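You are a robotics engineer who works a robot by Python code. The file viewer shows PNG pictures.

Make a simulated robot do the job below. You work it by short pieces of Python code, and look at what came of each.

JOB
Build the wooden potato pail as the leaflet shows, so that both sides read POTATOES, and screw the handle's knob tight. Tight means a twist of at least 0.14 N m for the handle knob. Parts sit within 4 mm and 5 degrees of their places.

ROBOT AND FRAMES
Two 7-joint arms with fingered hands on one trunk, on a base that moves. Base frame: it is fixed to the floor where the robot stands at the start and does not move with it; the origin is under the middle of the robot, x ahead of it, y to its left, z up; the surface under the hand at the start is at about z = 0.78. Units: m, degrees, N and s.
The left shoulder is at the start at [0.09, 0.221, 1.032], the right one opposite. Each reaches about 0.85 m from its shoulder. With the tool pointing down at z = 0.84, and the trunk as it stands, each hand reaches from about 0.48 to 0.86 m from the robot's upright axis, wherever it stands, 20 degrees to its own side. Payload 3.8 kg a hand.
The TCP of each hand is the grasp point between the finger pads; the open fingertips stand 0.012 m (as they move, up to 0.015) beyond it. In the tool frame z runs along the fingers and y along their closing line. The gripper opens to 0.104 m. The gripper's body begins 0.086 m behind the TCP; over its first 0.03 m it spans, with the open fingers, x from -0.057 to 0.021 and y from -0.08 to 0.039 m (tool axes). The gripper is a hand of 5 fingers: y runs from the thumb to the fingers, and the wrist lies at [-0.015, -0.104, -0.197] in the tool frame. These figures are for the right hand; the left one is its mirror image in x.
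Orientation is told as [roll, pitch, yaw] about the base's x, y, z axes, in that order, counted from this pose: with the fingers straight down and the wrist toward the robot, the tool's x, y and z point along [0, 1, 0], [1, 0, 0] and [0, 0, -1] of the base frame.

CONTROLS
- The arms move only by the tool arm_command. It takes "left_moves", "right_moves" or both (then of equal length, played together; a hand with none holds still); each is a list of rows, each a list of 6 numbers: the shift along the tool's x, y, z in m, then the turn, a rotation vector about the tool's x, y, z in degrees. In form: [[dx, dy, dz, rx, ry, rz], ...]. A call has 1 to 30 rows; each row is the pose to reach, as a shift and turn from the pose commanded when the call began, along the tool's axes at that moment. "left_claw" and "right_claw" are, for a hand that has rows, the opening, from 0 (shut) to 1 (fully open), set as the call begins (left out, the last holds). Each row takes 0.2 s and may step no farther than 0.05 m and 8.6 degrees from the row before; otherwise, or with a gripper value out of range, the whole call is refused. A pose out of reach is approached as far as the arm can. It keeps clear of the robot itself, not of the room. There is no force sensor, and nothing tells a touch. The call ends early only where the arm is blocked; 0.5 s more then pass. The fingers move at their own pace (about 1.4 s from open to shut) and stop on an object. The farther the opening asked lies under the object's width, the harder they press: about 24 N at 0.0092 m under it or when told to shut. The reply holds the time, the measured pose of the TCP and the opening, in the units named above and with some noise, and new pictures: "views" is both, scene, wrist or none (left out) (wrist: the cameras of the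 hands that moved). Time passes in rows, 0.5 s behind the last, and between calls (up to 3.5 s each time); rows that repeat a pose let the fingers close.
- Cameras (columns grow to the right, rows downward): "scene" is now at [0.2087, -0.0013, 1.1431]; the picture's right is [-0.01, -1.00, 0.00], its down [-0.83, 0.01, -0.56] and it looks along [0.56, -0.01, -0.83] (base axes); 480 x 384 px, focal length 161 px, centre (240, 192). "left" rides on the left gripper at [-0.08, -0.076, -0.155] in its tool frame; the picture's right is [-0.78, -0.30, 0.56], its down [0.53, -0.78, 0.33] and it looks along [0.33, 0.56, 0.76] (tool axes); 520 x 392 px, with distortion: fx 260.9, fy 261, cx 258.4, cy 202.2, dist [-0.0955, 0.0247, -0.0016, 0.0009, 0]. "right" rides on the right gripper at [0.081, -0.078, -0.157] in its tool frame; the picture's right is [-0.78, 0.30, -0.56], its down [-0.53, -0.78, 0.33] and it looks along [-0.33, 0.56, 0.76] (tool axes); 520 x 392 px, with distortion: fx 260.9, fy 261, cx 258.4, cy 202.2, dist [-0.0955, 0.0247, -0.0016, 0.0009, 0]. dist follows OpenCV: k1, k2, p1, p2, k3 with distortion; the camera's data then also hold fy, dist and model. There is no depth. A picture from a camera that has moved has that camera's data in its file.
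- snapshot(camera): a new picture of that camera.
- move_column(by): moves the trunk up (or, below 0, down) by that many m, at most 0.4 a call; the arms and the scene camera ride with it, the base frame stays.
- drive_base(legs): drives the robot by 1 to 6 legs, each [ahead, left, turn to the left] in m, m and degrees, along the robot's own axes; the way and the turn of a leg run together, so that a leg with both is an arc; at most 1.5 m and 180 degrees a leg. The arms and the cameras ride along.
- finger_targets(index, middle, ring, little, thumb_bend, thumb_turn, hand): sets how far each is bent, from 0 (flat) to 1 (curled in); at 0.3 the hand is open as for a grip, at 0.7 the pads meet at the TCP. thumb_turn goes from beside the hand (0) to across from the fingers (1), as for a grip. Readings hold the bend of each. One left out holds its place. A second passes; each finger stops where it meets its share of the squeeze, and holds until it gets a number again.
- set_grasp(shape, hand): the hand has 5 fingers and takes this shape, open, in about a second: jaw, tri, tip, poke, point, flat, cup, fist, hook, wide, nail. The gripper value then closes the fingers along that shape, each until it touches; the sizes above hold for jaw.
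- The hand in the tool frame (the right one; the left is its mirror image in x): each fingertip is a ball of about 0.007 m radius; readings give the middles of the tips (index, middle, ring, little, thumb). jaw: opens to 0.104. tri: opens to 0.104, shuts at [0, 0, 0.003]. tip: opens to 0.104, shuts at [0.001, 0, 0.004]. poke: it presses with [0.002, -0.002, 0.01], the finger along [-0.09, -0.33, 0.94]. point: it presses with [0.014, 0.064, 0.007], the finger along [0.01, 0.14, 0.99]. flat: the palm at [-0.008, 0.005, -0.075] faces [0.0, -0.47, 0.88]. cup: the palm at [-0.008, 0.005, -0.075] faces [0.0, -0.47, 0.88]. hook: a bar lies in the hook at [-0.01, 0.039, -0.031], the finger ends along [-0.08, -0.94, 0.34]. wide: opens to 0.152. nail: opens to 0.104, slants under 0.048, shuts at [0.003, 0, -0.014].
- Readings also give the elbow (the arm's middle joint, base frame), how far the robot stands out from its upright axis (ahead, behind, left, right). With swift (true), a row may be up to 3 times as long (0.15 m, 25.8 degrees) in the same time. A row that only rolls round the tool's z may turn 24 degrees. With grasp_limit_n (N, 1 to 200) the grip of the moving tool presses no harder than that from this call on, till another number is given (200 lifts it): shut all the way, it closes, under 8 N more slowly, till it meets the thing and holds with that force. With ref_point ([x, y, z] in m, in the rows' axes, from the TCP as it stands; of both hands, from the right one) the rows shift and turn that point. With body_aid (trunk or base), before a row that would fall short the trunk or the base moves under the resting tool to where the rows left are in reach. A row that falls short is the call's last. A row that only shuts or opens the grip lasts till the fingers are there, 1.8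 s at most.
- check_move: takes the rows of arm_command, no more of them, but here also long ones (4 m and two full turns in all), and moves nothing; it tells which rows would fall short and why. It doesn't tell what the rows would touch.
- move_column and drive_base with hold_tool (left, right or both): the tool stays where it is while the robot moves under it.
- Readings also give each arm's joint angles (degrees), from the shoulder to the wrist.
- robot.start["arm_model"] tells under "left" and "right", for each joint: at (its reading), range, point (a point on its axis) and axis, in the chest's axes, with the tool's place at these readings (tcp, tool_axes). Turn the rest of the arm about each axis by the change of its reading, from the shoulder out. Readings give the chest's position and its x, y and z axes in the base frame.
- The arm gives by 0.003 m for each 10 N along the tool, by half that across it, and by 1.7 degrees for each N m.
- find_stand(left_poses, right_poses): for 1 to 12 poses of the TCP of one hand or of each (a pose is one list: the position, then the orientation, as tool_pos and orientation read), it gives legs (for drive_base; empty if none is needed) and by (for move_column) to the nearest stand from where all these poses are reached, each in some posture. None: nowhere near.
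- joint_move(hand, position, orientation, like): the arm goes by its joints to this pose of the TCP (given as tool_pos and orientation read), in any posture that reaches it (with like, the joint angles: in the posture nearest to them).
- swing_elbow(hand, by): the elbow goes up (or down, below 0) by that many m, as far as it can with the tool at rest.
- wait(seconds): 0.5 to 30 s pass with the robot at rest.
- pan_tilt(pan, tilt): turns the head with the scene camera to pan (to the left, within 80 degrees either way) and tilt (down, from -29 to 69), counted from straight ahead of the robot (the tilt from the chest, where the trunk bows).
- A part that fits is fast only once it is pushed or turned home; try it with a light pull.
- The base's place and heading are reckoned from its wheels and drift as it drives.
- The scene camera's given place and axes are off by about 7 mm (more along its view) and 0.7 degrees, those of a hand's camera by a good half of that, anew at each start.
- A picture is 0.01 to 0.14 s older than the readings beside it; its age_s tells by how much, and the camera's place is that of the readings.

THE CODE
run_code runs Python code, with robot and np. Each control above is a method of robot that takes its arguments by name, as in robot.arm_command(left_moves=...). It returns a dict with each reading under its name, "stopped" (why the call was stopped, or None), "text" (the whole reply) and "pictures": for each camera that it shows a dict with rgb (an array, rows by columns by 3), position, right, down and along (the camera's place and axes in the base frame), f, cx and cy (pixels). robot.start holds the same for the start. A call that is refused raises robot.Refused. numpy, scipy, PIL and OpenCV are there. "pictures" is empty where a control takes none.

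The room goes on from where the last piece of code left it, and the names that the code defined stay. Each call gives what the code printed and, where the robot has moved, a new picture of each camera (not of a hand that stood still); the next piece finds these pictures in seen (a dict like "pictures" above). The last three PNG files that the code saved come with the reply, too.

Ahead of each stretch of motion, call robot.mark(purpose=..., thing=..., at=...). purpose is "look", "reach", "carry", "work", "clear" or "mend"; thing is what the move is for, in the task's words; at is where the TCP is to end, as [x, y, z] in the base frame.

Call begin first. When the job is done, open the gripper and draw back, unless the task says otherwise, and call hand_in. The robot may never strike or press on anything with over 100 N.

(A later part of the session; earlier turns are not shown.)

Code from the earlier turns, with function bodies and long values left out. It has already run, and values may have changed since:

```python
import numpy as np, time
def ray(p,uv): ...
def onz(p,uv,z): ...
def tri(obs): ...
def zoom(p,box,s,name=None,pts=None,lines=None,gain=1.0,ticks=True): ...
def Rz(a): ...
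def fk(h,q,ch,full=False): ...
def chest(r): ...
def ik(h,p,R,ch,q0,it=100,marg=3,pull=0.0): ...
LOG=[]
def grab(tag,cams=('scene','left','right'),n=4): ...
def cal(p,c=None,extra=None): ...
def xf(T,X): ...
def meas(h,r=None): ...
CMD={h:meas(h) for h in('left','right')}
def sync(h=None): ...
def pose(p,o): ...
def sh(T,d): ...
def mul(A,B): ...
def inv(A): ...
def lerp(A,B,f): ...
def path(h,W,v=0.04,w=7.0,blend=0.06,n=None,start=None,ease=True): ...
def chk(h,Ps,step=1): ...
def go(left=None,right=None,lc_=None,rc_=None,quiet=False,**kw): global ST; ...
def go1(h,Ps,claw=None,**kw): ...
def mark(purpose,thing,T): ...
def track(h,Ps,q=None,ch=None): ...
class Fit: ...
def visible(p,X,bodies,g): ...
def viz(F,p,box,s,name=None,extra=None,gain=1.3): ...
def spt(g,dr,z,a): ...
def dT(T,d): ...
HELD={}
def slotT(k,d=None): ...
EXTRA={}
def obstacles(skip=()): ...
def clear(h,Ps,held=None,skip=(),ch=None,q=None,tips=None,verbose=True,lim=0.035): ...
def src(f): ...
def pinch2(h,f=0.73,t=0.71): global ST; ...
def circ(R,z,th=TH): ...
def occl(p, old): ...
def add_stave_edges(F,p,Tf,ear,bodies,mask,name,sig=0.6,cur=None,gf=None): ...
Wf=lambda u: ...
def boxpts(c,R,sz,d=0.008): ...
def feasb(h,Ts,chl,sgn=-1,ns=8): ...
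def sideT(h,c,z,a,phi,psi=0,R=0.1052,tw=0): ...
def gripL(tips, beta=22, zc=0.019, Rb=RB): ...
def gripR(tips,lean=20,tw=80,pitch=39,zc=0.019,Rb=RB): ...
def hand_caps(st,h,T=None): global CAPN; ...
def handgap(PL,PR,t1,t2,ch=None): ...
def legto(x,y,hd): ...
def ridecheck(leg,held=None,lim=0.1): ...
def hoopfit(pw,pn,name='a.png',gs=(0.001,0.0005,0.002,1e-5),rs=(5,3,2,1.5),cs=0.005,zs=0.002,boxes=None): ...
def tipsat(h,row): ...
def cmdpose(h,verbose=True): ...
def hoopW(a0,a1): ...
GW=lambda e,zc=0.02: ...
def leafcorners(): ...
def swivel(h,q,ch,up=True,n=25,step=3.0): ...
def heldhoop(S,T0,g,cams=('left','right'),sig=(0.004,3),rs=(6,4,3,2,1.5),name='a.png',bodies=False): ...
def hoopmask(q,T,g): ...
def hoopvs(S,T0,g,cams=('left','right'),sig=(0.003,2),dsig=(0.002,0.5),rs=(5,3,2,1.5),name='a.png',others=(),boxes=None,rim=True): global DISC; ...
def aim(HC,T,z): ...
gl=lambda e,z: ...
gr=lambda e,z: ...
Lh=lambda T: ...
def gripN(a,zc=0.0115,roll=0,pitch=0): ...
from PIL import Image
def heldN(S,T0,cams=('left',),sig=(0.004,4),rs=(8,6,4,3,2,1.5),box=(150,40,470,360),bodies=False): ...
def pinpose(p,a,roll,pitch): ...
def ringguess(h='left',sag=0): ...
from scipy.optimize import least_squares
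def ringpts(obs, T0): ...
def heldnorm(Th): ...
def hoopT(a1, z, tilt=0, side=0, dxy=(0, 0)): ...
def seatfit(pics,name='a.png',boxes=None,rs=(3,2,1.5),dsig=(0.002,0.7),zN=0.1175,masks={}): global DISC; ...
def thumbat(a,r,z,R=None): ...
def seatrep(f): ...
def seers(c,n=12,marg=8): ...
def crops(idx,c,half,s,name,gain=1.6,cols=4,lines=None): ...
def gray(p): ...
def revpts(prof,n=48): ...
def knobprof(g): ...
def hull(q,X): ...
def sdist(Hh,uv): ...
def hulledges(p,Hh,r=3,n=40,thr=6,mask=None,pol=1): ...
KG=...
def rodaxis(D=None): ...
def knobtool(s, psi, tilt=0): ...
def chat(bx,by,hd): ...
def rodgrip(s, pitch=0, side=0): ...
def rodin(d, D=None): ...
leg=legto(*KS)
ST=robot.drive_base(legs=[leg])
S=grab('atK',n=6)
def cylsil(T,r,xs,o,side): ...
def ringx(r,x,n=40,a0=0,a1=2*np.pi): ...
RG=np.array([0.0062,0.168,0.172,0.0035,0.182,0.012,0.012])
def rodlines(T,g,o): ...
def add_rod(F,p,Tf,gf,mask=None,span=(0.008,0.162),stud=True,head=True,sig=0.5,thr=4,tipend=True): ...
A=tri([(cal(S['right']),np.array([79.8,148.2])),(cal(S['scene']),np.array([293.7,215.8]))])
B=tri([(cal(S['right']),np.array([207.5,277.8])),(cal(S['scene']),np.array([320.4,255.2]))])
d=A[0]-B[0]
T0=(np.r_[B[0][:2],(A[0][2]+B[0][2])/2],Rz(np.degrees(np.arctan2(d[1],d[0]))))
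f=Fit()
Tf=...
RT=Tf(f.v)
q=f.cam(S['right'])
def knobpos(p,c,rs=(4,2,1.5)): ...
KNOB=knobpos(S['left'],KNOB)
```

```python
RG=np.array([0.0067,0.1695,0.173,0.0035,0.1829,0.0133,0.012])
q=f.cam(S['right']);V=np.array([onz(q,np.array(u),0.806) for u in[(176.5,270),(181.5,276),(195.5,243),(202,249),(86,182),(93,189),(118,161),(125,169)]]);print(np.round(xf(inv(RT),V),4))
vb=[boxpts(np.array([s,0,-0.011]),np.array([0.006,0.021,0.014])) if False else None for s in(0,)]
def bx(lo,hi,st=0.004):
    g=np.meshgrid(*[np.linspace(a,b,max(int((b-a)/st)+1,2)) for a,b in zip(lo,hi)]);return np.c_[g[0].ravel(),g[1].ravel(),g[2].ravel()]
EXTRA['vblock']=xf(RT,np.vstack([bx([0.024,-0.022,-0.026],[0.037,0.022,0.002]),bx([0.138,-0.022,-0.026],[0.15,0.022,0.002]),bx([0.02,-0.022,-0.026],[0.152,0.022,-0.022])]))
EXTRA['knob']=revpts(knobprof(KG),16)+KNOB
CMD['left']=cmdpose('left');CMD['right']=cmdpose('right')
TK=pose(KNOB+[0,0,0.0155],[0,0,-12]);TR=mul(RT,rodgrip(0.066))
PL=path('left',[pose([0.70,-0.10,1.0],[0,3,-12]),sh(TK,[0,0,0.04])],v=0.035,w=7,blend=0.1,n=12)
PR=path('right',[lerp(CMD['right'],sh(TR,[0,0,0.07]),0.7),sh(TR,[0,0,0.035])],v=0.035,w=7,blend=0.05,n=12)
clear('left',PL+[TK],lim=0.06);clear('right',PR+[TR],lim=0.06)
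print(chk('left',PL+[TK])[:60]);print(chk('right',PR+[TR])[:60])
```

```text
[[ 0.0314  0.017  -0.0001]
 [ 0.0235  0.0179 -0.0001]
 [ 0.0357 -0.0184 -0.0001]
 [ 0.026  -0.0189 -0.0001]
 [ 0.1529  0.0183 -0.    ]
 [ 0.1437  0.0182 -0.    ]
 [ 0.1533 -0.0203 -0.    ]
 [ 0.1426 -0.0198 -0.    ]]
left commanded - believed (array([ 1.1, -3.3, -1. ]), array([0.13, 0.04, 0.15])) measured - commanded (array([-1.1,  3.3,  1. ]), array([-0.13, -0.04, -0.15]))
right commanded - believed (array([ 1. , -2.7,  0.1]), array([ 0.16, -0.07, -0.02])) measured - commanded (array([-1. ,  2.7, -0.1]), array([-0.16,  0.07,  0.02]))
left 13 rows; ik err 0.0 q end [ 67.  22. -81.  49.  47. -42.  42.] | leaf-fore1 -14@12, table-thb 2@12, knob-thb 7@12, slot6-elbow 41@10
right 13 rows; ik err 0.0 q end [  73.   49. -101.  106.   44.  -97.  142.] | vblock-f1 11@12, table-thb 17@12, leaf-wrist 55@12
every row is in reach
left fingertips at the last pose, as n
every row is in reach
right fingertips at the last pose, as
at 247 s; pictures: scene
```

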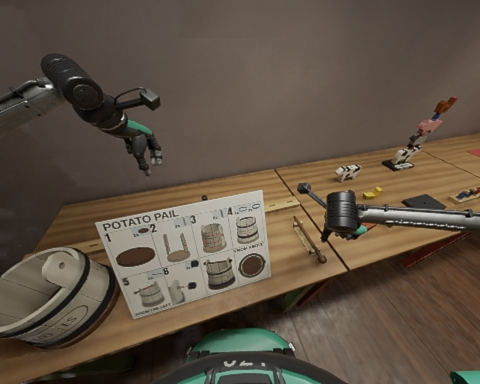

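```python
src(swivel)
ch=chest(ST);q0=np.array(ST['left_joint angles']);print(q0,ST['left_elbow'],fk('left',q0,ch,True)[2][[1,3,5]].round(3))
O=obstacles()
def armgap(h,q,T,keys=('leaf','slot6','slot2')):
    st={h+'_fingertips':ST[h+'_fingertips'],h+'_joint angles':q,'chest position':ch[0],'chest axes':ch[1].T};caps=hand_caps(st,h,T)
    return [min((round((O[k].query(np.linspace(a,b,12))[0].min()-r)*1e3),n) for (a,b,r),n in zip(caps,CAPN)) for k in keys]
for yaw in(-35,-12,10):
    T=pose(TK[0],[0,0,yaw]);seen_=[]
    for q3 in(-110,-95,-80,-65,-50,-35,-20):
        qq=np.array([70,25,q3,50,50,-42,42.]);qq[0]=67+(-81-q3)*0.5;qq[4]=47+(-81-q3)
        q,e=ik('left',T[0],T[1],ch,qq);print(yaw,np.round(q),round(e,4),'elbow',fk('left',q,ch,True)[2][3].round(3),armgap('left',q,T))
```

```text
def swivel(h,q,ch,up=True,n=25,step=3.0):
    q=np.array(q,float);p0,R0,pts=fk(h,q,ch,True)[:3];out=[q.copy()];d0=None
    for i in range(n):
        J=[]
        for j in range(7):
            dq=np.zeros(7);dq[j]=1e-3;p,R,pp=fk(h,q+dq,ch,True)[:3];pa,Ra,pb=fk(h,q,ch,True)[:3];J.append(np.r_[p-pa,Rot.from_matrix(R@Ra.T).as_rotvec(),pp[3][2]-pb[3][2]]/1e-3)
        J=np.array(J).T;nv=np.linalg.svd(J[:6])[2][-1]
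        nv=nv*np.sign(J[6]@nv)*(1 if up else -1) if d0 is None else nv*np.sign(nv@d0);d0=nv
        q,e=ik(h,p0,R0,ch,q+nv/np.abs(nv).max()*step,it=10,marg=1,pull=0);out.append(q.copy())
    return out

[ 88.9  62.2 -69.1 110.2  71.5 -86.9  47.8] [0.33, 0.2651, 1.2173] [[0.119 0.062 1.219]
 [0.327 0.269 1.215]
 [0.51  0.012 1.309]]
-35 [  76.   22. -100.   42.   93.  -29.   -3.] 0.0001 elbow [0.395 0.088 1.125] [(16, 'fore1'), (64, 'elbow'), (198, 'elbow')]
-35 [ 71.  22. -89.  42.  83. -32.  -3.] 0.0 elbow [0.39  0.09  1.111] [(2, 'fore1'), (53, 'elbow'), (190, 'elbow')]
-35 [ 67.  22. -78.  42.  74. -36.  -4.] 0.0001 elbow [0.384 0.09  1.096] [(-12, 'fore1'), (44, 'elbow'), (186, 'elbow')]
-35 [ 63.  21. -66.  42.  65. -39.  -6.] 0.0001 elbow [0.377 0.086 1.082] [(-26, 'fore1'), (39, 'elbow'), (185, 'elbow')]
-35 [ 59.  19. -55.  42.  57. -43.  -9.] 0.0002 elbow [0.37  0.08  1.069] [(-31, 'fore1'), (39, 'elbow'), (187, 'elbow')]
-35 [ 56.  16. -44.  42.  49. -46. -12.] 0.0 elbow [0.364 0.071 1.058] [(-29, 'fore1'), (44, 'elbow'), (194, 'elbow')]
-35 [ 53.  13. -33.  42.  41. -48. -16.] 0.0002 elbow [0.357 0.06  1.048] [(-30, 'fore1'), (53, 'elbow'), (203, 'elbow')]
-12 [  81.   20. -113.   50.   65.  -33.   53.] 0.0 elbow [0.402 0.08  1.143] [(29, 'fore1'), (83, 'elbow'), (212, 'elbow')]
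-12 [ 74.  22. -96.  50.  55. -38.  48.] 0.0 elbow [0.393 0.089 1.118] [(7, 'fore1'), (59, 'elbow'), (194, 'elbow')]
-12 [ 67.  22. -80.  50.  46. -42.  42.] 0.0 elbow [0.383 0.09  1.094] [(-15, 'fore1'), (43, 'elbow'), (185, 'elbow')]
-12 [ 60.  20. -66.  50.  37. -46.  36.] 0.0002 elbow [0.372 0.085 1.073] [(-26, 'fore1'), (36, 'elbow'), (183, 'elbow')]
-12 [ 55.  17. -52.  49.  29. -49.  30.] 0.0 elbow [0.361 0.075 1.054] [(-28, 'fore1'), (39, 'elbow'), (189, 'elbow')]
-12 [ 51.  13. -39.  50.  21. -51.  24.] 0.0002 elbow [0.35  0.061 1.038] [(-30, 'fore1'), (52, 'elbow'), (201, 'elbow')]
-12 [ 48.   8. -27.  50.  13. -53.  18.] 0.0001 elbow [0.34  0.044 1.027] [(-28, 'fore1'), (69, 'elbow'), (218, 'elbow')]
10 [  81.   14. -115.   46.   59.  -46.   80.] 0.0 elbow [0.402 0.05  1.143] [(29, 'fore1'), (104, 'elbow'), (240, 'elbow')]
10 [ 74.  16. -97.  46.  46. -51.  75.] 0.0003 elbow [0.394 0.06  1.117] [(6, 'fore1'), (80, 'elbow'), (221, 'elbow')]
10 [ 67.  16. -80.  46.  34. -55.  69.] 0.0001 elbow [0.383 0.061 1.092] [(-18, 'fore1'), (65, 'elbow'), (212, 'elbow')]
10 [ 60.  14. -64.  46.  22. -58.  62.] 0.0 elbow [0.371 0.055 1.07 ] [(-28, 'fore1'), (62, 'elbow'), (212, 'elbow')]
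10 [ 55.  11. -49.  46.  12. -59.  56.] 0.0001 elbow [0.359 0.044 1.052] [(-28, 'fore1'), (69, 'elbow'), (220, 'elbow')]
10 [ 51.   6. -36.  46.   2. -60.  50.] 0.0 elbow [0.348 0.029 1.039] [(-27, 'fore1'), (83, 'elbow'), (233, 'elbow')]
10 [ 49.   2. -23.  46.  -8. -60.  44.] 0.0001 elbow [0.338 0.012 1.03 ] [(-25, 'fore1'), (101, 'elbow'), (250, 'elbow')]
at 247 s; pictures: none, as the robot has not moved
```

```python
PL=path('left',[pose([0.70,-0.10,1.02],[0,3,-12]),sh(TK,[0,0,0.10])],v=0.035,w=7,blend=0.1,n=11)
PR=path('right',[lerp(CMD['right'],sh(TR,[0,0,0.07]),0.7),sh(TR,[0,0,0.035])],v=0.035,w=7,blend=0.05,n=11)
clear('left',PL,lim=0.08)
mark('reach','handle rod and knob',TR)
go(left=PL,right=PR)
print(ST['left_elbow'],ST['chest position'])
ch=chest(ST);tr=track('left',path('left',[TK]));print(np.round(tr[-1][0]),armgap('left',tr[-1][0],TK),armgap('left',ST['left_joint angles'],CMD['left']))
S0=S;S=grab('preK',n=6)
KNOB=knobpos(S['left'],KNOB)
T0=RT;f=Fit();f.add('d',np.zeros(6),[.005,.005,.005,1e-6,np.radians(.3),np.radians(3)]);f.add('g',RG,[.0005,.003,.003,.0005,.004,.001,.002])
for r_ in(4,3,2,1.5):
    f.terms=[];Tf=lambda v:dT(T0,v['d'])
    add_rod(f,S0['right'],Tf,lambda v:v['g']);add_rod(f,S0['scene'],Tf,lambda v:v['g'],sig=0.7);add_rod(f,S['right'],Tf,lambda v:v['g'],mask=occl(S['right'],0))
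    f.search(r_);f.solve(2)
RT=Tf(f.v);f.rep(['d','g']);print(RT[0],np.degrees(np.arctan2(RT[1][1,0],RT[1][0,0])))
q=f.cam(S['right']);viz(f,S['right'],(40,60,360,380),3.5,'a.png',extra=rodlines(RT,f.v['g'],q['position']));
```

```text
left 11 rows; ik err 0.0 q end [ 75.  29. -80.  64.  50. -54.  43.] | leaf-elbow 40@10, slot6-elbow 52@10
t 249.3 stopped None base [0.0479, -0.1499, -12.2] chest [0.0369, -0.1489, 1.2213]
  left [0.7373, -0.1273, 0.8931] [0.0, 0.0, -12.1] open 0.0464 err mm [-0.7 -1.5 -0.4] deg [-0.  -0.  -0.1] q [74.9, 30.3, -80.0, 65.7, 50.1, -54.2, 43.9]
  right [0.4075, -0.4958, 0.8443] [-0.1, -0.2, -87.6] open 0.0374 err mm [0.  0.6 0.2] deg [-0.2  0.1 -0.2] q [84.6, 49.9, -109.7, 111.1, 51.2, -97.6, 144.3]
[0.3952, 0.1262, 1.1353] [0.0369, -0.1489, 1.2213]
[ 67.  23. -80.  51.  46. -43.  43.] [(-15, 'fore1'), (40, 'elbow'), (182, 'elbow')] [(39, 'elbow'), (51, 'elbow'), (167, 'elbow')]
knob [ 0.7375 -0.1256  0.778 ] edge bias px 0.17 40 rms 0.09
rms 0.47 med 0.23
d [-0.0006 -0.0016 -0.0024 -0.     -0.     -0.0016] sd [0.0013 0.0013 0.0027 0.     0.0051 0.0026]
g [0.0068 0.1695 0.173  0.0035 0.1846 0.0135 0.012 ] sd [0.0001 0.003  0.003  0.0001 0.0019 0.0002 0.002 ]
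[ 0.341  -0.5009  0.8037] 2.4697083719242756
at 249 s; pictures: scene, right, left, a.png
```

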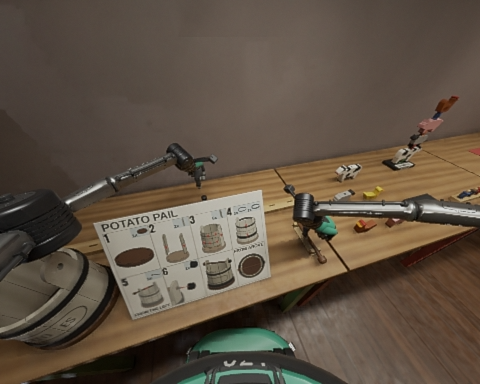

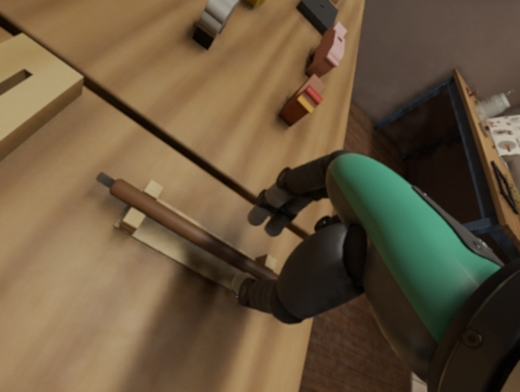

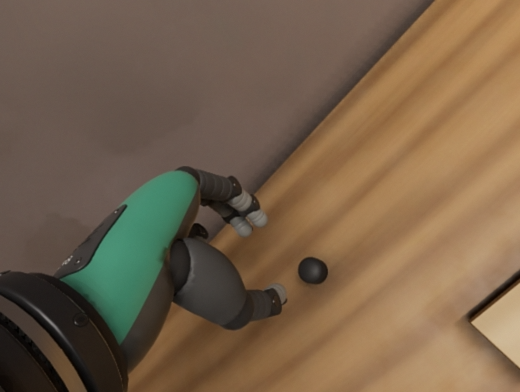

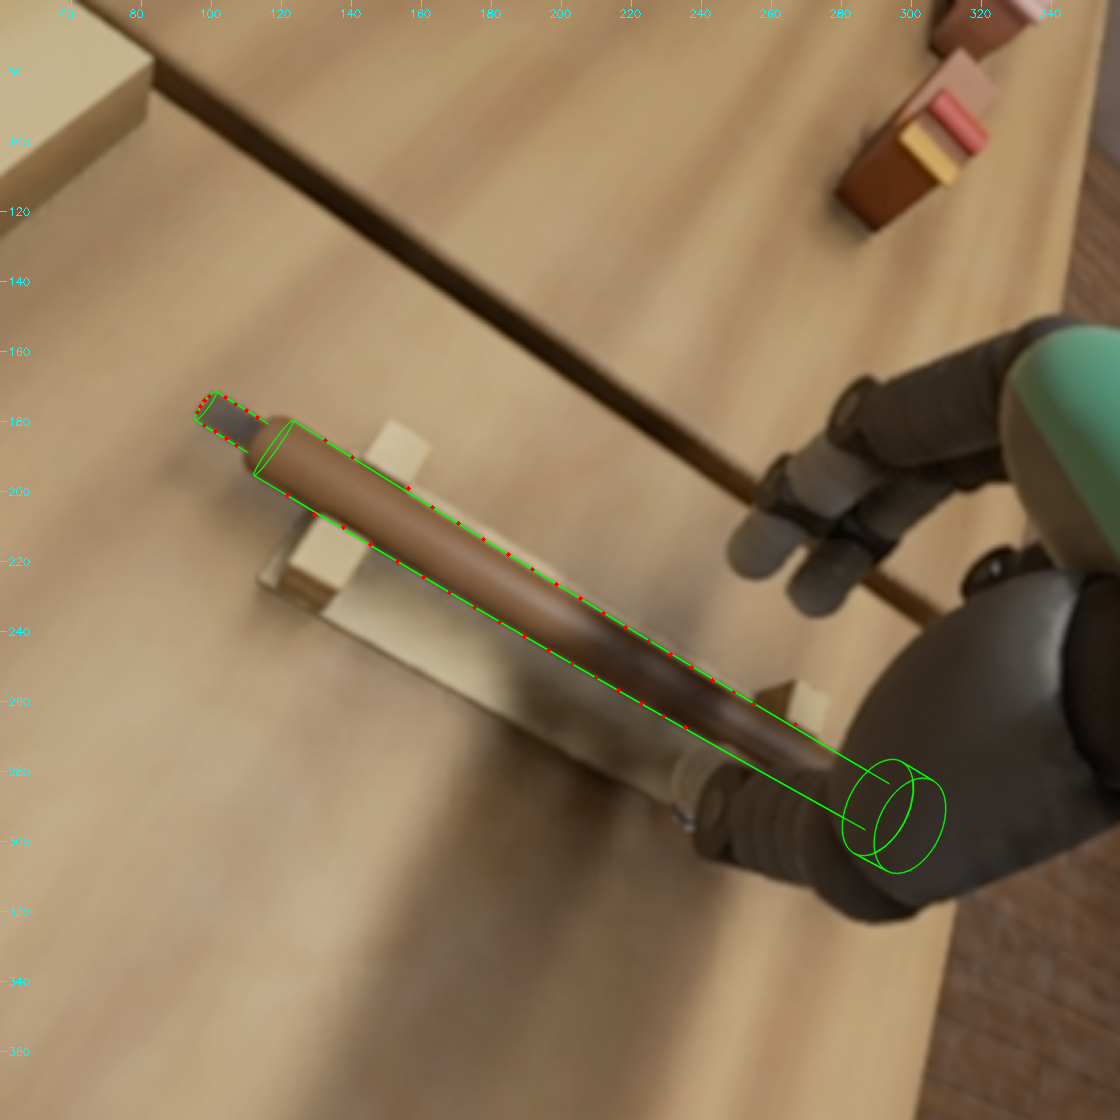

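```python
q0_=f.cam(S0['right'])
for z in(0.780,0.782,0.784):
    a=xf(inv(RT),onz(q0_,np.array([[93,198],[130,235],[166,270.5]]),z));b=xf(inv(RT),onz(q0_,np.array([[123,179.5],[155,212.5],[187,246]]),z));print(z,np.round(a[:,1],4),np.round(b[:,1],4))
print('ray slope dy/dz',(lambda d:d[1]/d[2])(ray(q0_,np.array([150,218.]))[0]))
ch=chest(ST);sw=swivel('left',ST['left_joint angles'],ch,True,16,3)
for q in sw[::3]:
    tr=track('left',path('left',[TK]),q=q);print(np.round(q),fk('left',q,ch,True)[2][3].round(3),np.round(tr[-1][0]),armgap('left',tr[-1][0],TK)[0])
zoom(S0['right'],(75,160,205,290),8,'a.png',gain=1.3);
```

```text
0.78 [0.0176 0.0176 0.0181] [-0.0201 -0.02   -0.0189]
0.782 [0.0182 0.0182 0.0186] [-0.0193 -0.0192 -0.0181]
0.784 [0.0188 0.0188 0.0192] [-0.0185 -0.0184 -0.0173]
ray slope dy/dz 0.38031076267143177
[ 75.  30. -80.  66.  50. -54.  44.] [0.394 0.127 1.136] [ 67.  23. -80.  51.  46. -43.  43.] (-15, 'fore1')
[ 80.  31. -89.  66.  55. -51.  47.] [0.399 0.127 1.155] [ 70.  23. -88.  51.  50. -41.  46.] (-4, 'fore1')
[ 85.  30. -98.  66.  60. -48.  50.] [0.403 0.125 1.173] [ 73.  23. -95.  51.  54. -39.  48.] (6, 'fore1')
[  90.   29. -107.   66.   65.  -44.   52.] [0.407 0.121 1.192] [  76.   23. -101.   51.   57.  -37.   50.] (15, 'fore1')
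[  95.   28. -116.   66.   70.  -40.   55.] [0.409 0.114 1.211] [  79.   22. -107.   51.   61.  -35.   52.] (23, 'fore1')
[ 100.   25. -125.   66.   75.  -36.   57.] [0.411 0.104 1.229] [  81.   22. -112.   51.   64.  -33.   54.] (29, 'fore1')
at 249 s; pictures: a.png
```

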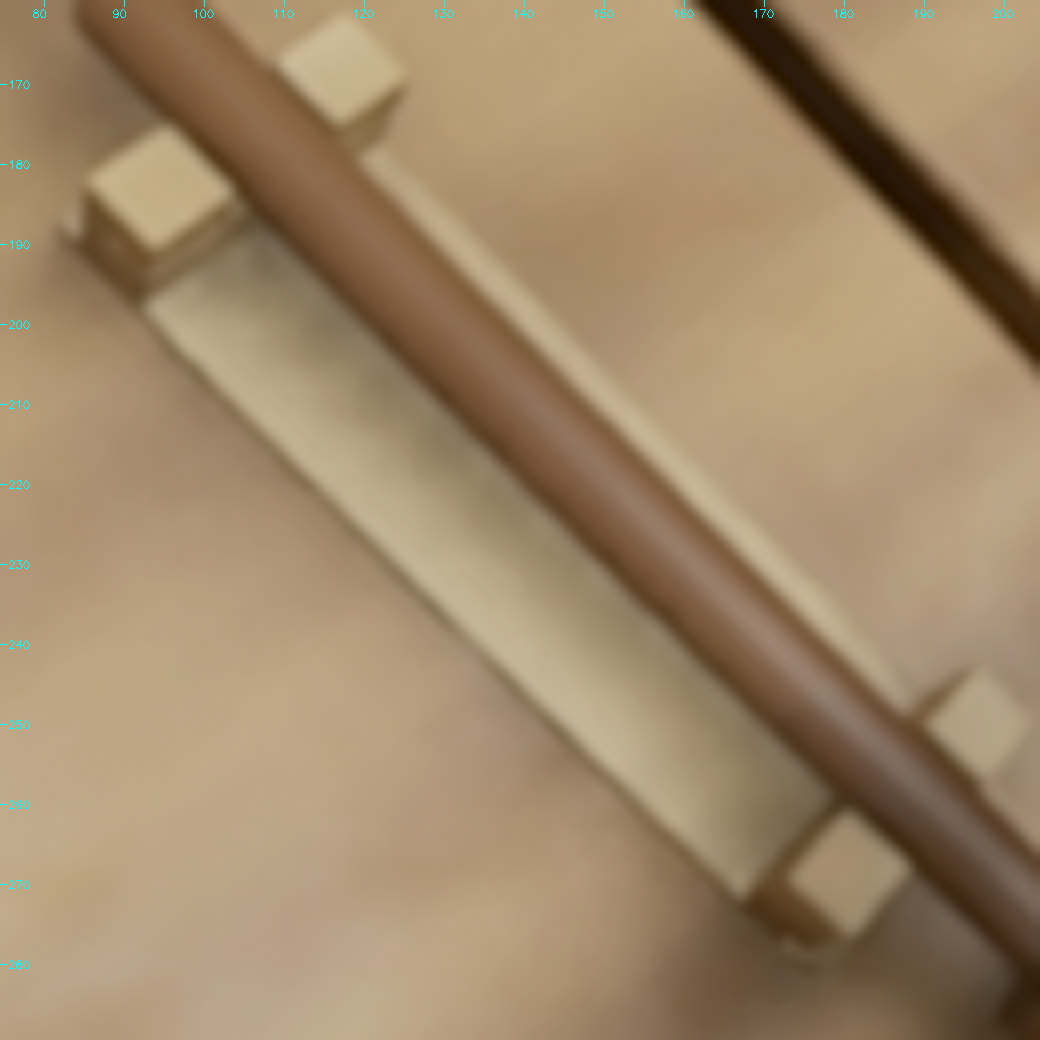

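```python
RG=np.array([0.0067,0.171,0.1745,0.0035,0.1846,0.0134,0.012])
mark('reach','knob',TK)
ST=robot.swing_elbow(hand='left',by=0.09);print(ST['stopped'],ST['t'],ST['left_joint angles'],ST['left_elbow'],ST['left_tool_pos'],ST['chest position'])
CMD['left']=cmdpose('left')
TK=pose(KNOB+[0,0,0.0155],[0,0,-12]);TK=dT(TK,np.array([0,-0.0005,0,0,0,0]));TR=mul(RT,rodgrip(0.066));TR=sh(TR,[0,0,0.0002])
ch=chest(ST);tr=track('left',path('left',[TK]));print(np.round(tr[-1][0]),armgap('left',tr[-1][0],TK))
```

```text
None 250.8 [97.5, 26.4, -121.1, 65.3, 73.0, -37.8, 56.0] [0.4102, 0.1086, 1.2244] [0.7375, -0.127, 0.8933] [0.0364, -0.1489, 1.2239]
left commanded - believed (array([-0.1, -0.1,  0.3]), array([-0., -0.,  0.])) measured - commanded (array([-0.4, -1.2, -0.5]), array([-0.02, -0.1 , -0.1 ]))
[  79.   22. -110.   51.   62.  -34.   53.] [(27, 'fore1'), (79, 'elbow'), (208, 'elbow')]
at 251 s; pictures: scene
```

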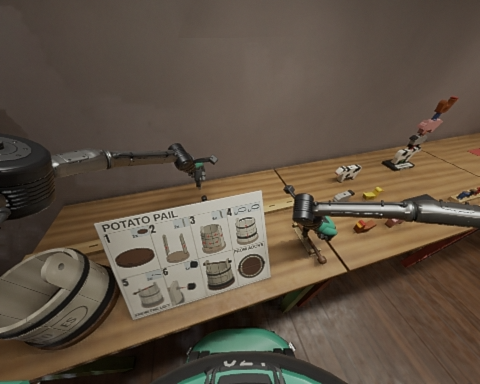

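```python
mark('reach','handle rod and knob',TK)
go(left=path('left',[TK],n=7),right=path('right',[TR],n=7))
ch=chest(ST);print(ST['left_elbow'],armgap('left',ST['left_joint angles'],meas('left')))
S=grab('atKnob',('left','right'),n=6)
K2=knobpos(S['left'],KNOB);print('knob in tool',np.round(xf(inv(meas('left')),K2),4),ST['left_fingertips'])
print('rod in tool',np.round(xf(inv(meas('right')),xf(RT,np.array([[0.066,0,0],[0.18,0,0]]))),4),ST['right_fingertips'])
Image.fromarray(np.hstack([zoom(cal(S['left']),(190,170,340,320),6,gain=1.6,lines=[circ(r,z)+K2 for r,z in knobprof(KG)[:2]]),zoom(cal(S['right']),(60,120,330,340),4.09,gain=1.4,lines=rodlines(RT,RG,cal(S['right'])['position']))[:900,:1090]][:2]) if False else zoom(cal(S['left']),(190,170,340,320),6,gain=1.6,lines=[circ(r,z)+K2 for r,z in knobprof(KG)[:2]])).save('a.png')
zoom(cal(S['right']),(40,120,340,340),4.5,'b.png',gain=1.4,lines=rodlines(RT,RG,cal(S['right'])['position']));
```

```text
t 252.6 stopped None base [0.0479, -0.1499, -12.2] chest [0.0371, -0.1482, 1.2224]
  left [0.7365, -0.1255, 0.7941] [0.0, 0.0, -12.1] open 0.0464 err mm [-0.5  0.   0.6] deg [ 0.   0.  -0.1] q [85.4, 19.8, -122.4, 51.9, 69.8, -29.3, 57.4]
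  right [0.4058, -0.498, 0.8055] [-0.1, -0.2, -87.6] open 0.0374 err mm [-1.1  0.1 -1.4] deg [-0.2  0.1 -0.1] q [80.2, 47.7, -110.9, 106.6, 48.1, -94.0, 145.6]
[0.4066, 0.0745, 1.164] [(45, 'fore1'), (100, 'elbow'), (224, 'elbow')]
knob [ 0.7374 -0.1238  0.778 ] edge bias px 0.28 34 rms 0.13
knob in tool [0.0019 0.0005 0.0161] [[-0.0076, 0.0294, 0.0044], [0.0087, 0.0298, 0.0038], [0.0249, -0.0069, -0.0556], [0.0356, -0.0089, -0.0612], [-0.0002, -0.031, 0.0028]]
rod in tool [[ 0.0011  0.0001  0.0018]
 [ 0.1151 -0.      0.0017]] [[0.0083, 0.0255, 0.0035], [-0.0092, 0.0246, 0.0034], [-0.025, -0.0069, -0.0546], [-0.0362, -0.0075, -0.062], [0.0011, -0.0268, 0.003]]
at 253 s; pictures: scene, right, left, a.png, b.png
```

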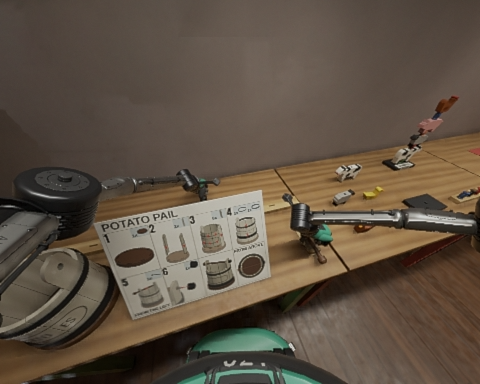

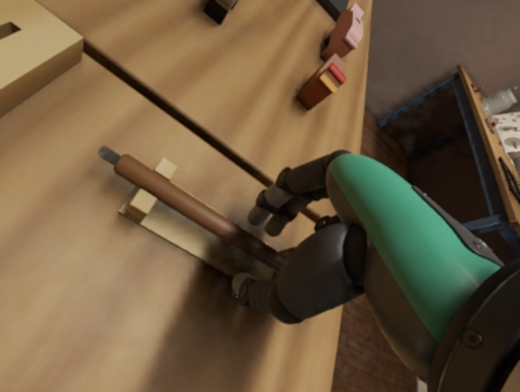

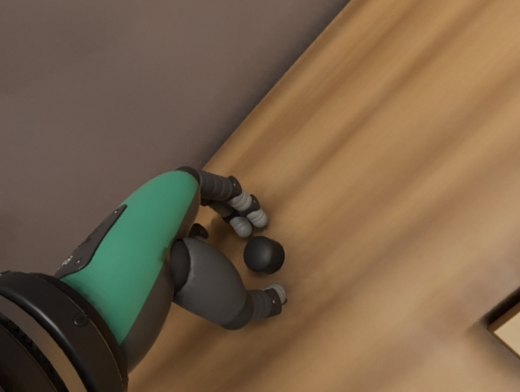

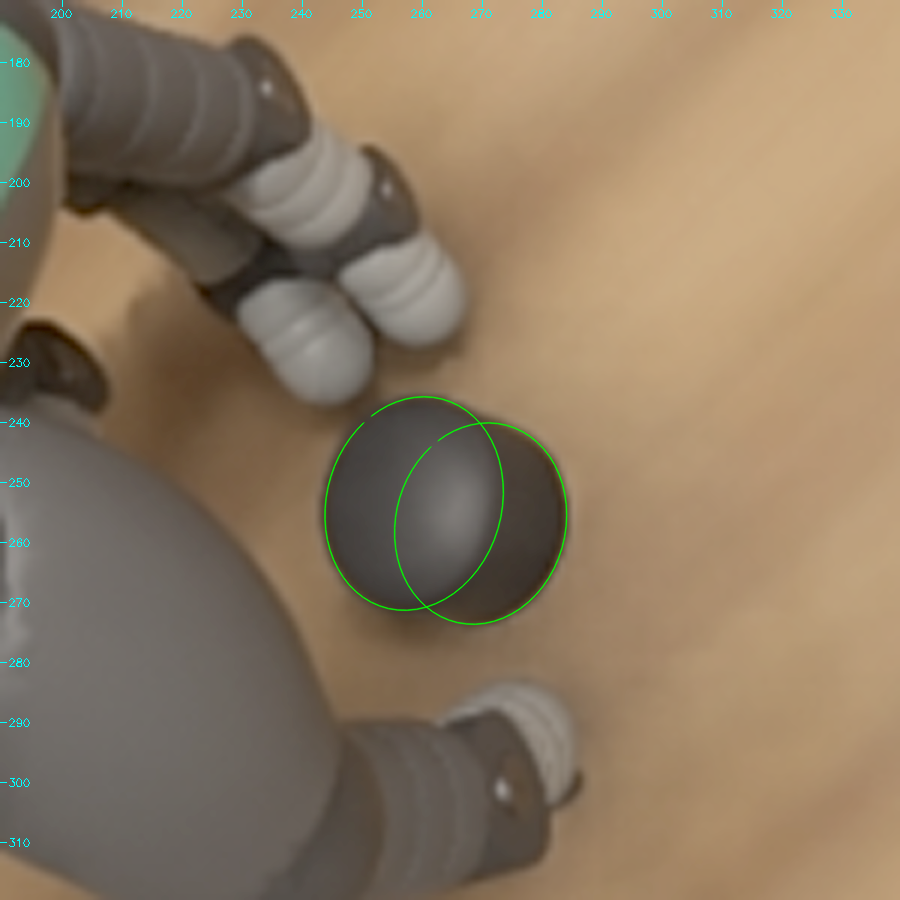

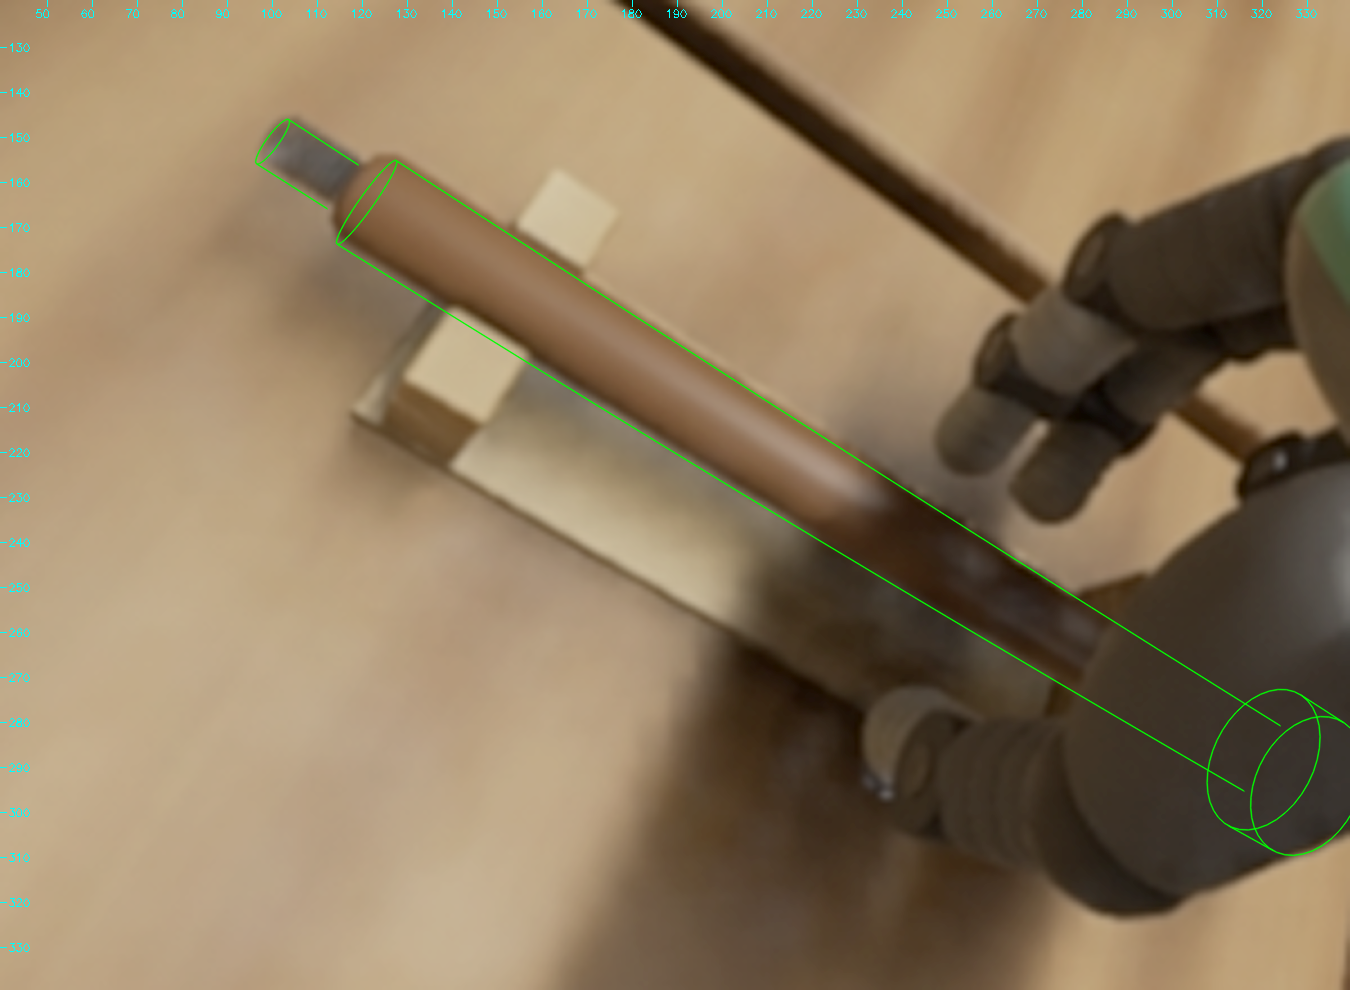

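```python
go1('left',[sh(CMD['left'],[0.0005,0.001,0])],claw=0.15)
print(ST['left_fingertips'],ST['left_bend'])
pinch2('right',0.70,0.70)
print(ST['left_fingertips'],ST['left_bend'],ST['left_opening'])
S=grab('pinchKR',('left','right'),n=6)
K2=knobpos(S['left'],KNOB);print('knob in tool',np.round(xf(inv(meas('left')),K2),4))
zoom(cal(S['left']),(190,170,340,320),6,'a.png',gain=1.6,lines=[circ(r,z)+K2 for r,z in knobprof(KG)[:2]]);
zoom(cal(S['right']),(40,120,340,340),4.5,'b.png',gain=1.4,lines=rodlines(RT,RG,cal(S['right'])['position']));
```

```text
t 253.3 stopped None base [0.0479, -0.1499, -12.2] chest [0.037, -0.1482, 1.2224]
  left [0.7383, -0.1257, 0.7947] [0.0, -0.1, -12.1] open 0.023 err mm [ 0.8 -1.2  1.2] deg [-0.  -0.1 -0.1] q [85.2, 19.6, -122.3, 51.3, 70.2, -29.2, 56.8]
[[-0.0088, 0.0182, 0.0036], [0.0083, 0.0166, 0.0046], [0.0249, -0.0069, -0.0556], [0.0356, -0.0089, -0.0612], [0.0, -0.0203, 0.0033]] [0.61, 0.62, 0.95, 0.96, 0.61, 1.0]
right [0.62, 0.64, 0.95, 0.96, 0.69, 1.0] 0.009 [[0.0064, 0.0119, 0.0063], [-0.0103, 0.0117, 0.0058], [-0.025, -0.0069, -0.0546], [-0.0362, -0.0075, -0.062], [0.0013, -0.0114, 0.0037]]
[[-0.0089, 0.0165, 0.0032], [0.009, 0.0155, 0.0033], [0.0251, -0.0052, -0.0654], [0.0365, -0.0064, -0.0702], [0.0006, -0.0167, 0.0022]] [0.62, 0.64, 1.0, 1.0, 0.61, 1.0] 0.0208
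knob [ 0.7388 -0.1249  0.778 ] edge bias px 0.12 14 rms 0.09
knob in tool [0.0009 0.0004 0.0164]
at 255 s; pictures: scene, right, left, a.png, b.png
```

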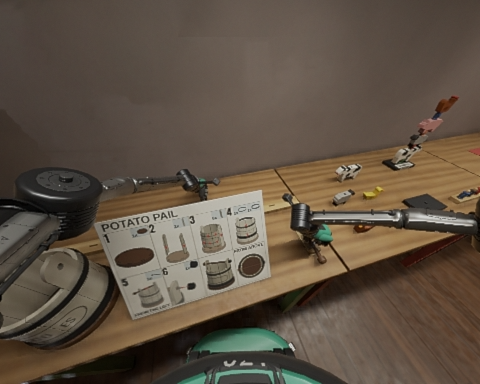

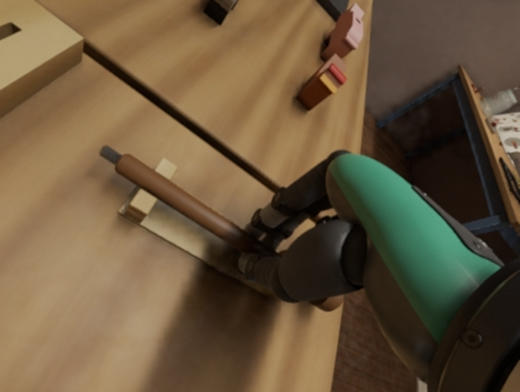

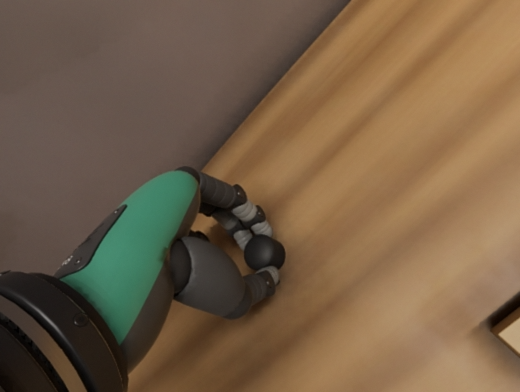

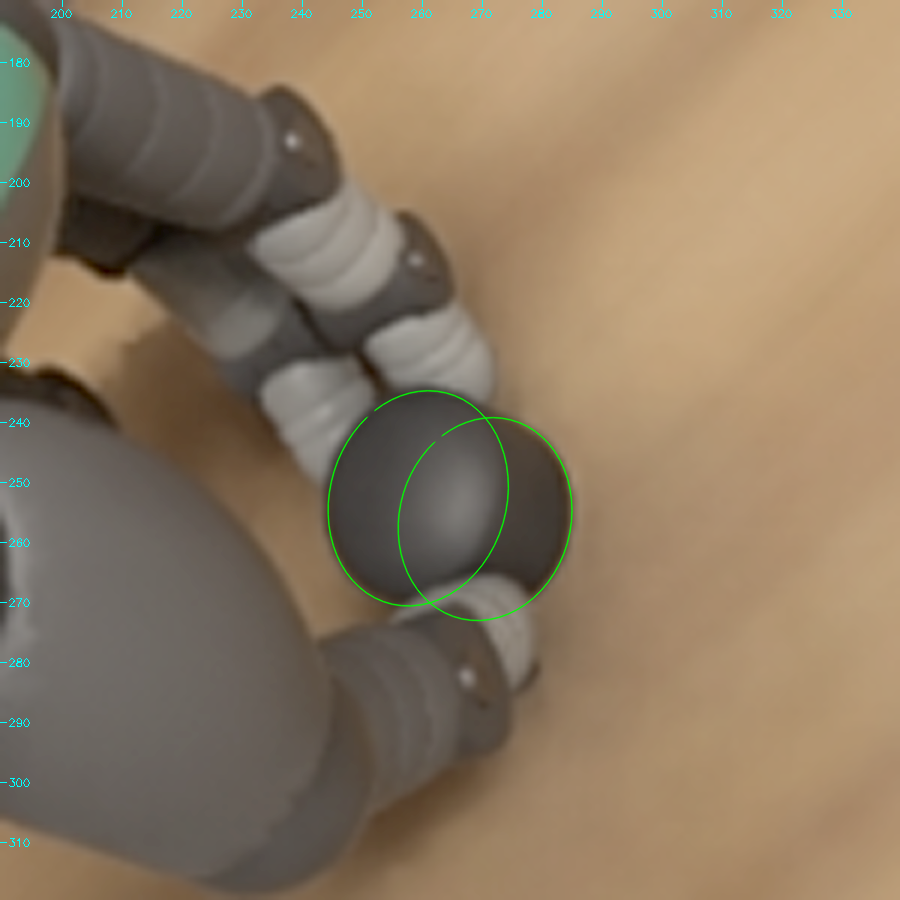

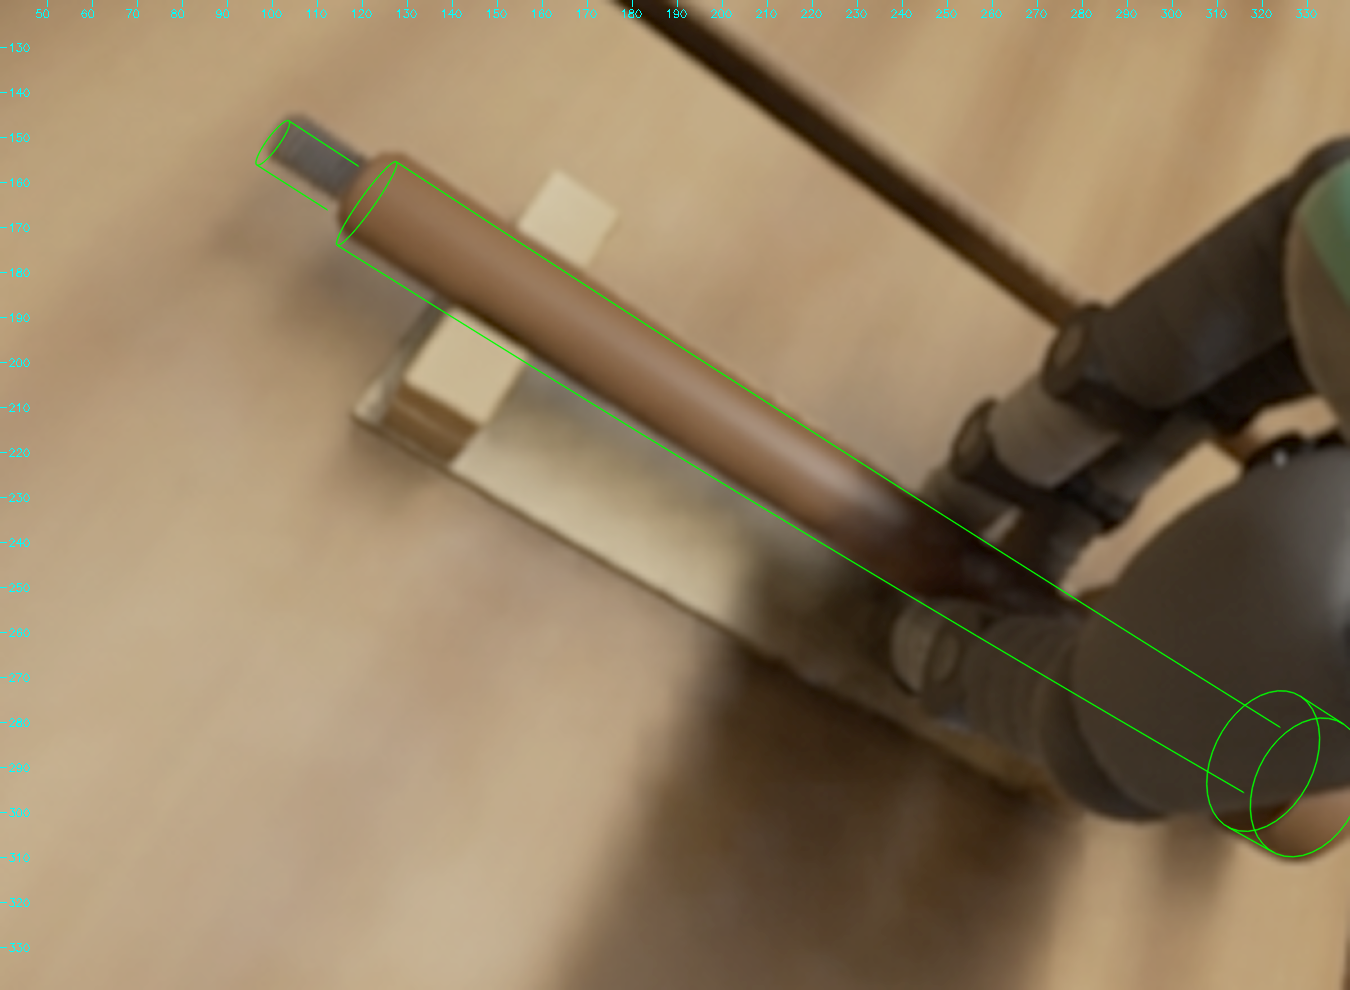

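```python
HELD['left']=mul(inv(meas('left')),(K2,np.eye(3)));HELD['right']=mul(inv(meas('right')),RT)
b0=ST['robot x, y, heading'];Bc=(np.array([b0[0],b0[1],0]),Rz(b0[2]));chb=mul(inv(Bc),chest(ST))
LAMP=np.array([0.37,0.93])
for BS in((-0.09,0.20,0),(-0.10,0.24,0),(-0.07,0.17,0)):
    c_=chat(*BS);mg,q=feasb('left',[knobtool(0.11,-50)],[c_],-1,16);q0=q[0,0]
    up=track('left',[knobtool(0.11,p) for p in range(-50,71,10)],q=q0,ch=c_);dn=track('left',[knobtool(0.11,p) for p in range(-60,-161,-10)],q=q0,ch=c_)
    print(BS)
    for p,(q,e) in list(zip(range(-160,71,10),dn[::-1]+up))[::3]:
        pts=fk('left',q,c_,True)[2];print('  ',p,np.round(q),round(e,4),'elbow',pts[3].round(2),'wrist',pts[5].round(2),'lamp',round(np.linalg.norm(pts[3:6,:2]-LAMP,axis=1).min(),2))
print(seers(np.array([0.37,0.93,1.2]),10))
```

```text
(-0.09, 0.2, 0)
   -160 [  63.   39.  -60.   50.  139. -114.  148.] 0.0 elbow [0.15 0.59 1.11] wrist [0.47 0.58 1.04] lamp 0.35
   -130 [  51.   46.  -43.   70.  121. -102.  132.] 0.0 elbow [0.11 0.62 1.09] wrist [0.44 0.58 1.08] lamp 0.34
   -100 [ 39.  54. -34.  88. 113. -84. 114.] 0.0 elbow [0.06 0.65 1.08] wrist [0.38 0.58 1.1 ] lamp 0.35
   -70 [ 24.  60. -25. 100. 110. -62.  92.] 0.0 elbow [0.02 0.67 1.08] wrist [0.33 0.57 1.09] lamp 0.36
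   -40 [  8.  57. -13. 106. 110. -44.  62.] 0.0 elbow [-0.02  0.66  1.06] wrist [0.29 0.57 1.05] lamp 0.37
   -10 [ -0.  38.  -1. 103. 114. -44.  22.] 0.0 elbow [-0.05  0.6   0.99] wrist [0.28 0.57 1.  ] lamp 0.37
   20 [  4.  19.   8.  92. 120. -59. -18.] 0.0 elbow [-0.04  0.52  0.94] wrist [0.29 0.57 0.94] lamp 0.37
   50 [ 14.  10.  14.  76. 125. -80. -51.] 0.0 elbow [0.01 0.48 0.94] wrist [0.33 0.57 0.9 ] lamp 0.36
(-0.1, 0.24, 0)
   -160 [  59.   32.  -49.   50.  130. -113.  153.] 0.0 elbow [0.15 0.6  1.09] wrist [0.47 0.58 1.04] lamp 0.34
   -130 [  51.   40.  -40.   70.  117. -100.  136.] 0.0 elbow [0.11 0.64 1.07] wrist [0.44 0.58 1.08] lamp 0.33
   -100 [ 39.  46. -32.  88. 106. -84. 119.] 0.0 elbow [0.07 0.66 1.06] wrist [0.38 0.58 1.1 ] lamp 0.34
   -70 [ 26.  51. -23. 101.  99. -64.  99.] 0.0 elbow [0.02 0.68 1.05] wrist [0.33 0.57 1.09] lamp 0.36
   -40 [ 11.  48. -15. 107.  97. -46.  71.] 0.0 elbow [-0.02  0.67  1.02] wrist [0.29 0.57 1.05] lamp 0.37
   -10 [  3.  34.  -5. 104. 105. -42.  27.] 0.0 elbow [-0.05  0.62  0.97] wrist [0.28 0.57 1.  ] lamp 0.37
   20 [  5.  15.   5.  93. 116. -56. -18.] 0.0 elbow [-0.04  0.54  0.94] wrist [0.29 0.57 0.94] lamp 0.37
   50 [ 14.   7.  11.  77. 123. -77. -52.] 0.0 elbow [0.01 0.5  0.94] wrist [0.33 0.57 0.9 ] lamp 0.36
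(-0.07, 0.17, 0)
   -160 [  62.   45.  -64.   54.  142. -114.  146.] 0.0 elbow [0.15 0.58 1.11] wrist [0.47 0.58 1.04] lamp 0.35
   -130 [  48.   51.  -42.   73.  124. -102.  130.] 0.0 elbow [0.11 0.61 1.09] wrist [0.44 0.58 1.08] lamp 0.35
   -100 [ 36.  60. -33.  90. 118. -83. 111.] 0.0 elbow [0.06 0.64 1.1 ] wrist [0.38 0.58 1.1 ] lamp 0.36
   -70 [ 19.  67. -23. 102. 118. -60.  86.] 0.0 elbow [0.01 0.66 1.11] wrist [0.33 0.57 1.09] lamp 0.36
   -40 [ -1.  63.  -8. 107. 120. -43.  55.] 0.0 elbow [-0.03  0.65  1.08] wrist [0.29 0.57 1.05] lamp 0.37
   -10 [ -6.  41.   4. 104. 120. -46.  18.] 0.0 elbow [-0.05  0.58  1.  ] wrist [0.28 0.57 1.  ] lamp 0.37
   20 [  0.  21.  12.  94. 123. -62. -18.] 0.0 elbow [-0.03  0.5   0.95] wrist [0.29 0.57 0.94] lamp 0.37
   50 [ 11.  12.  17.  78. 127. -83. -49.] 0.0 elbow [0.02 0.46 0.94] wrist [0.33 0.57 0.9 ] lamp 0.36
[(614, 135, 'postDrive', 'left', [26, 281]), (271, 157, 'hovESR', 'scene', [71, 124]), (271, 160, 'hovESR2', 'scene', [71, 124]), (271, 173, 'hovTATOR', 'scene', [71, 124]), (271, 177, 'hovTATOR2', 'scene', [71, 124]), (271, 178, 'sinkTATOR', 'scene', [71, 124]), (270, 138, 'hovPOR', 'scene', [72, 124]), (270, 140, 'hovPOR2', 'scene', [72, 124]), (270, 142, 'sinkPOR', 'scene', [72, 124]), (270, 168, 'preTATOR', 'scene', [72, 124])]
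at 255 s; pictures: none, as the robot has not moved
```

```python
p=cal(LOG[157]);print(p['position'],p['along'])
zoom(p,(0,0,300,384),3,'a.png',gain=1.6,lines=[circ(0.2,z)+[0.37,0.93,0] for z in(1.1,1.4)]+[np.array([[0.37,0.93,z] for z in np.linspace(0,1.5,20)])]);
```

```text
[0.0621 0.1133 1.4098] [ 0.6786  0.3    -0.6705]
at 255 s; pictures: a.png
```

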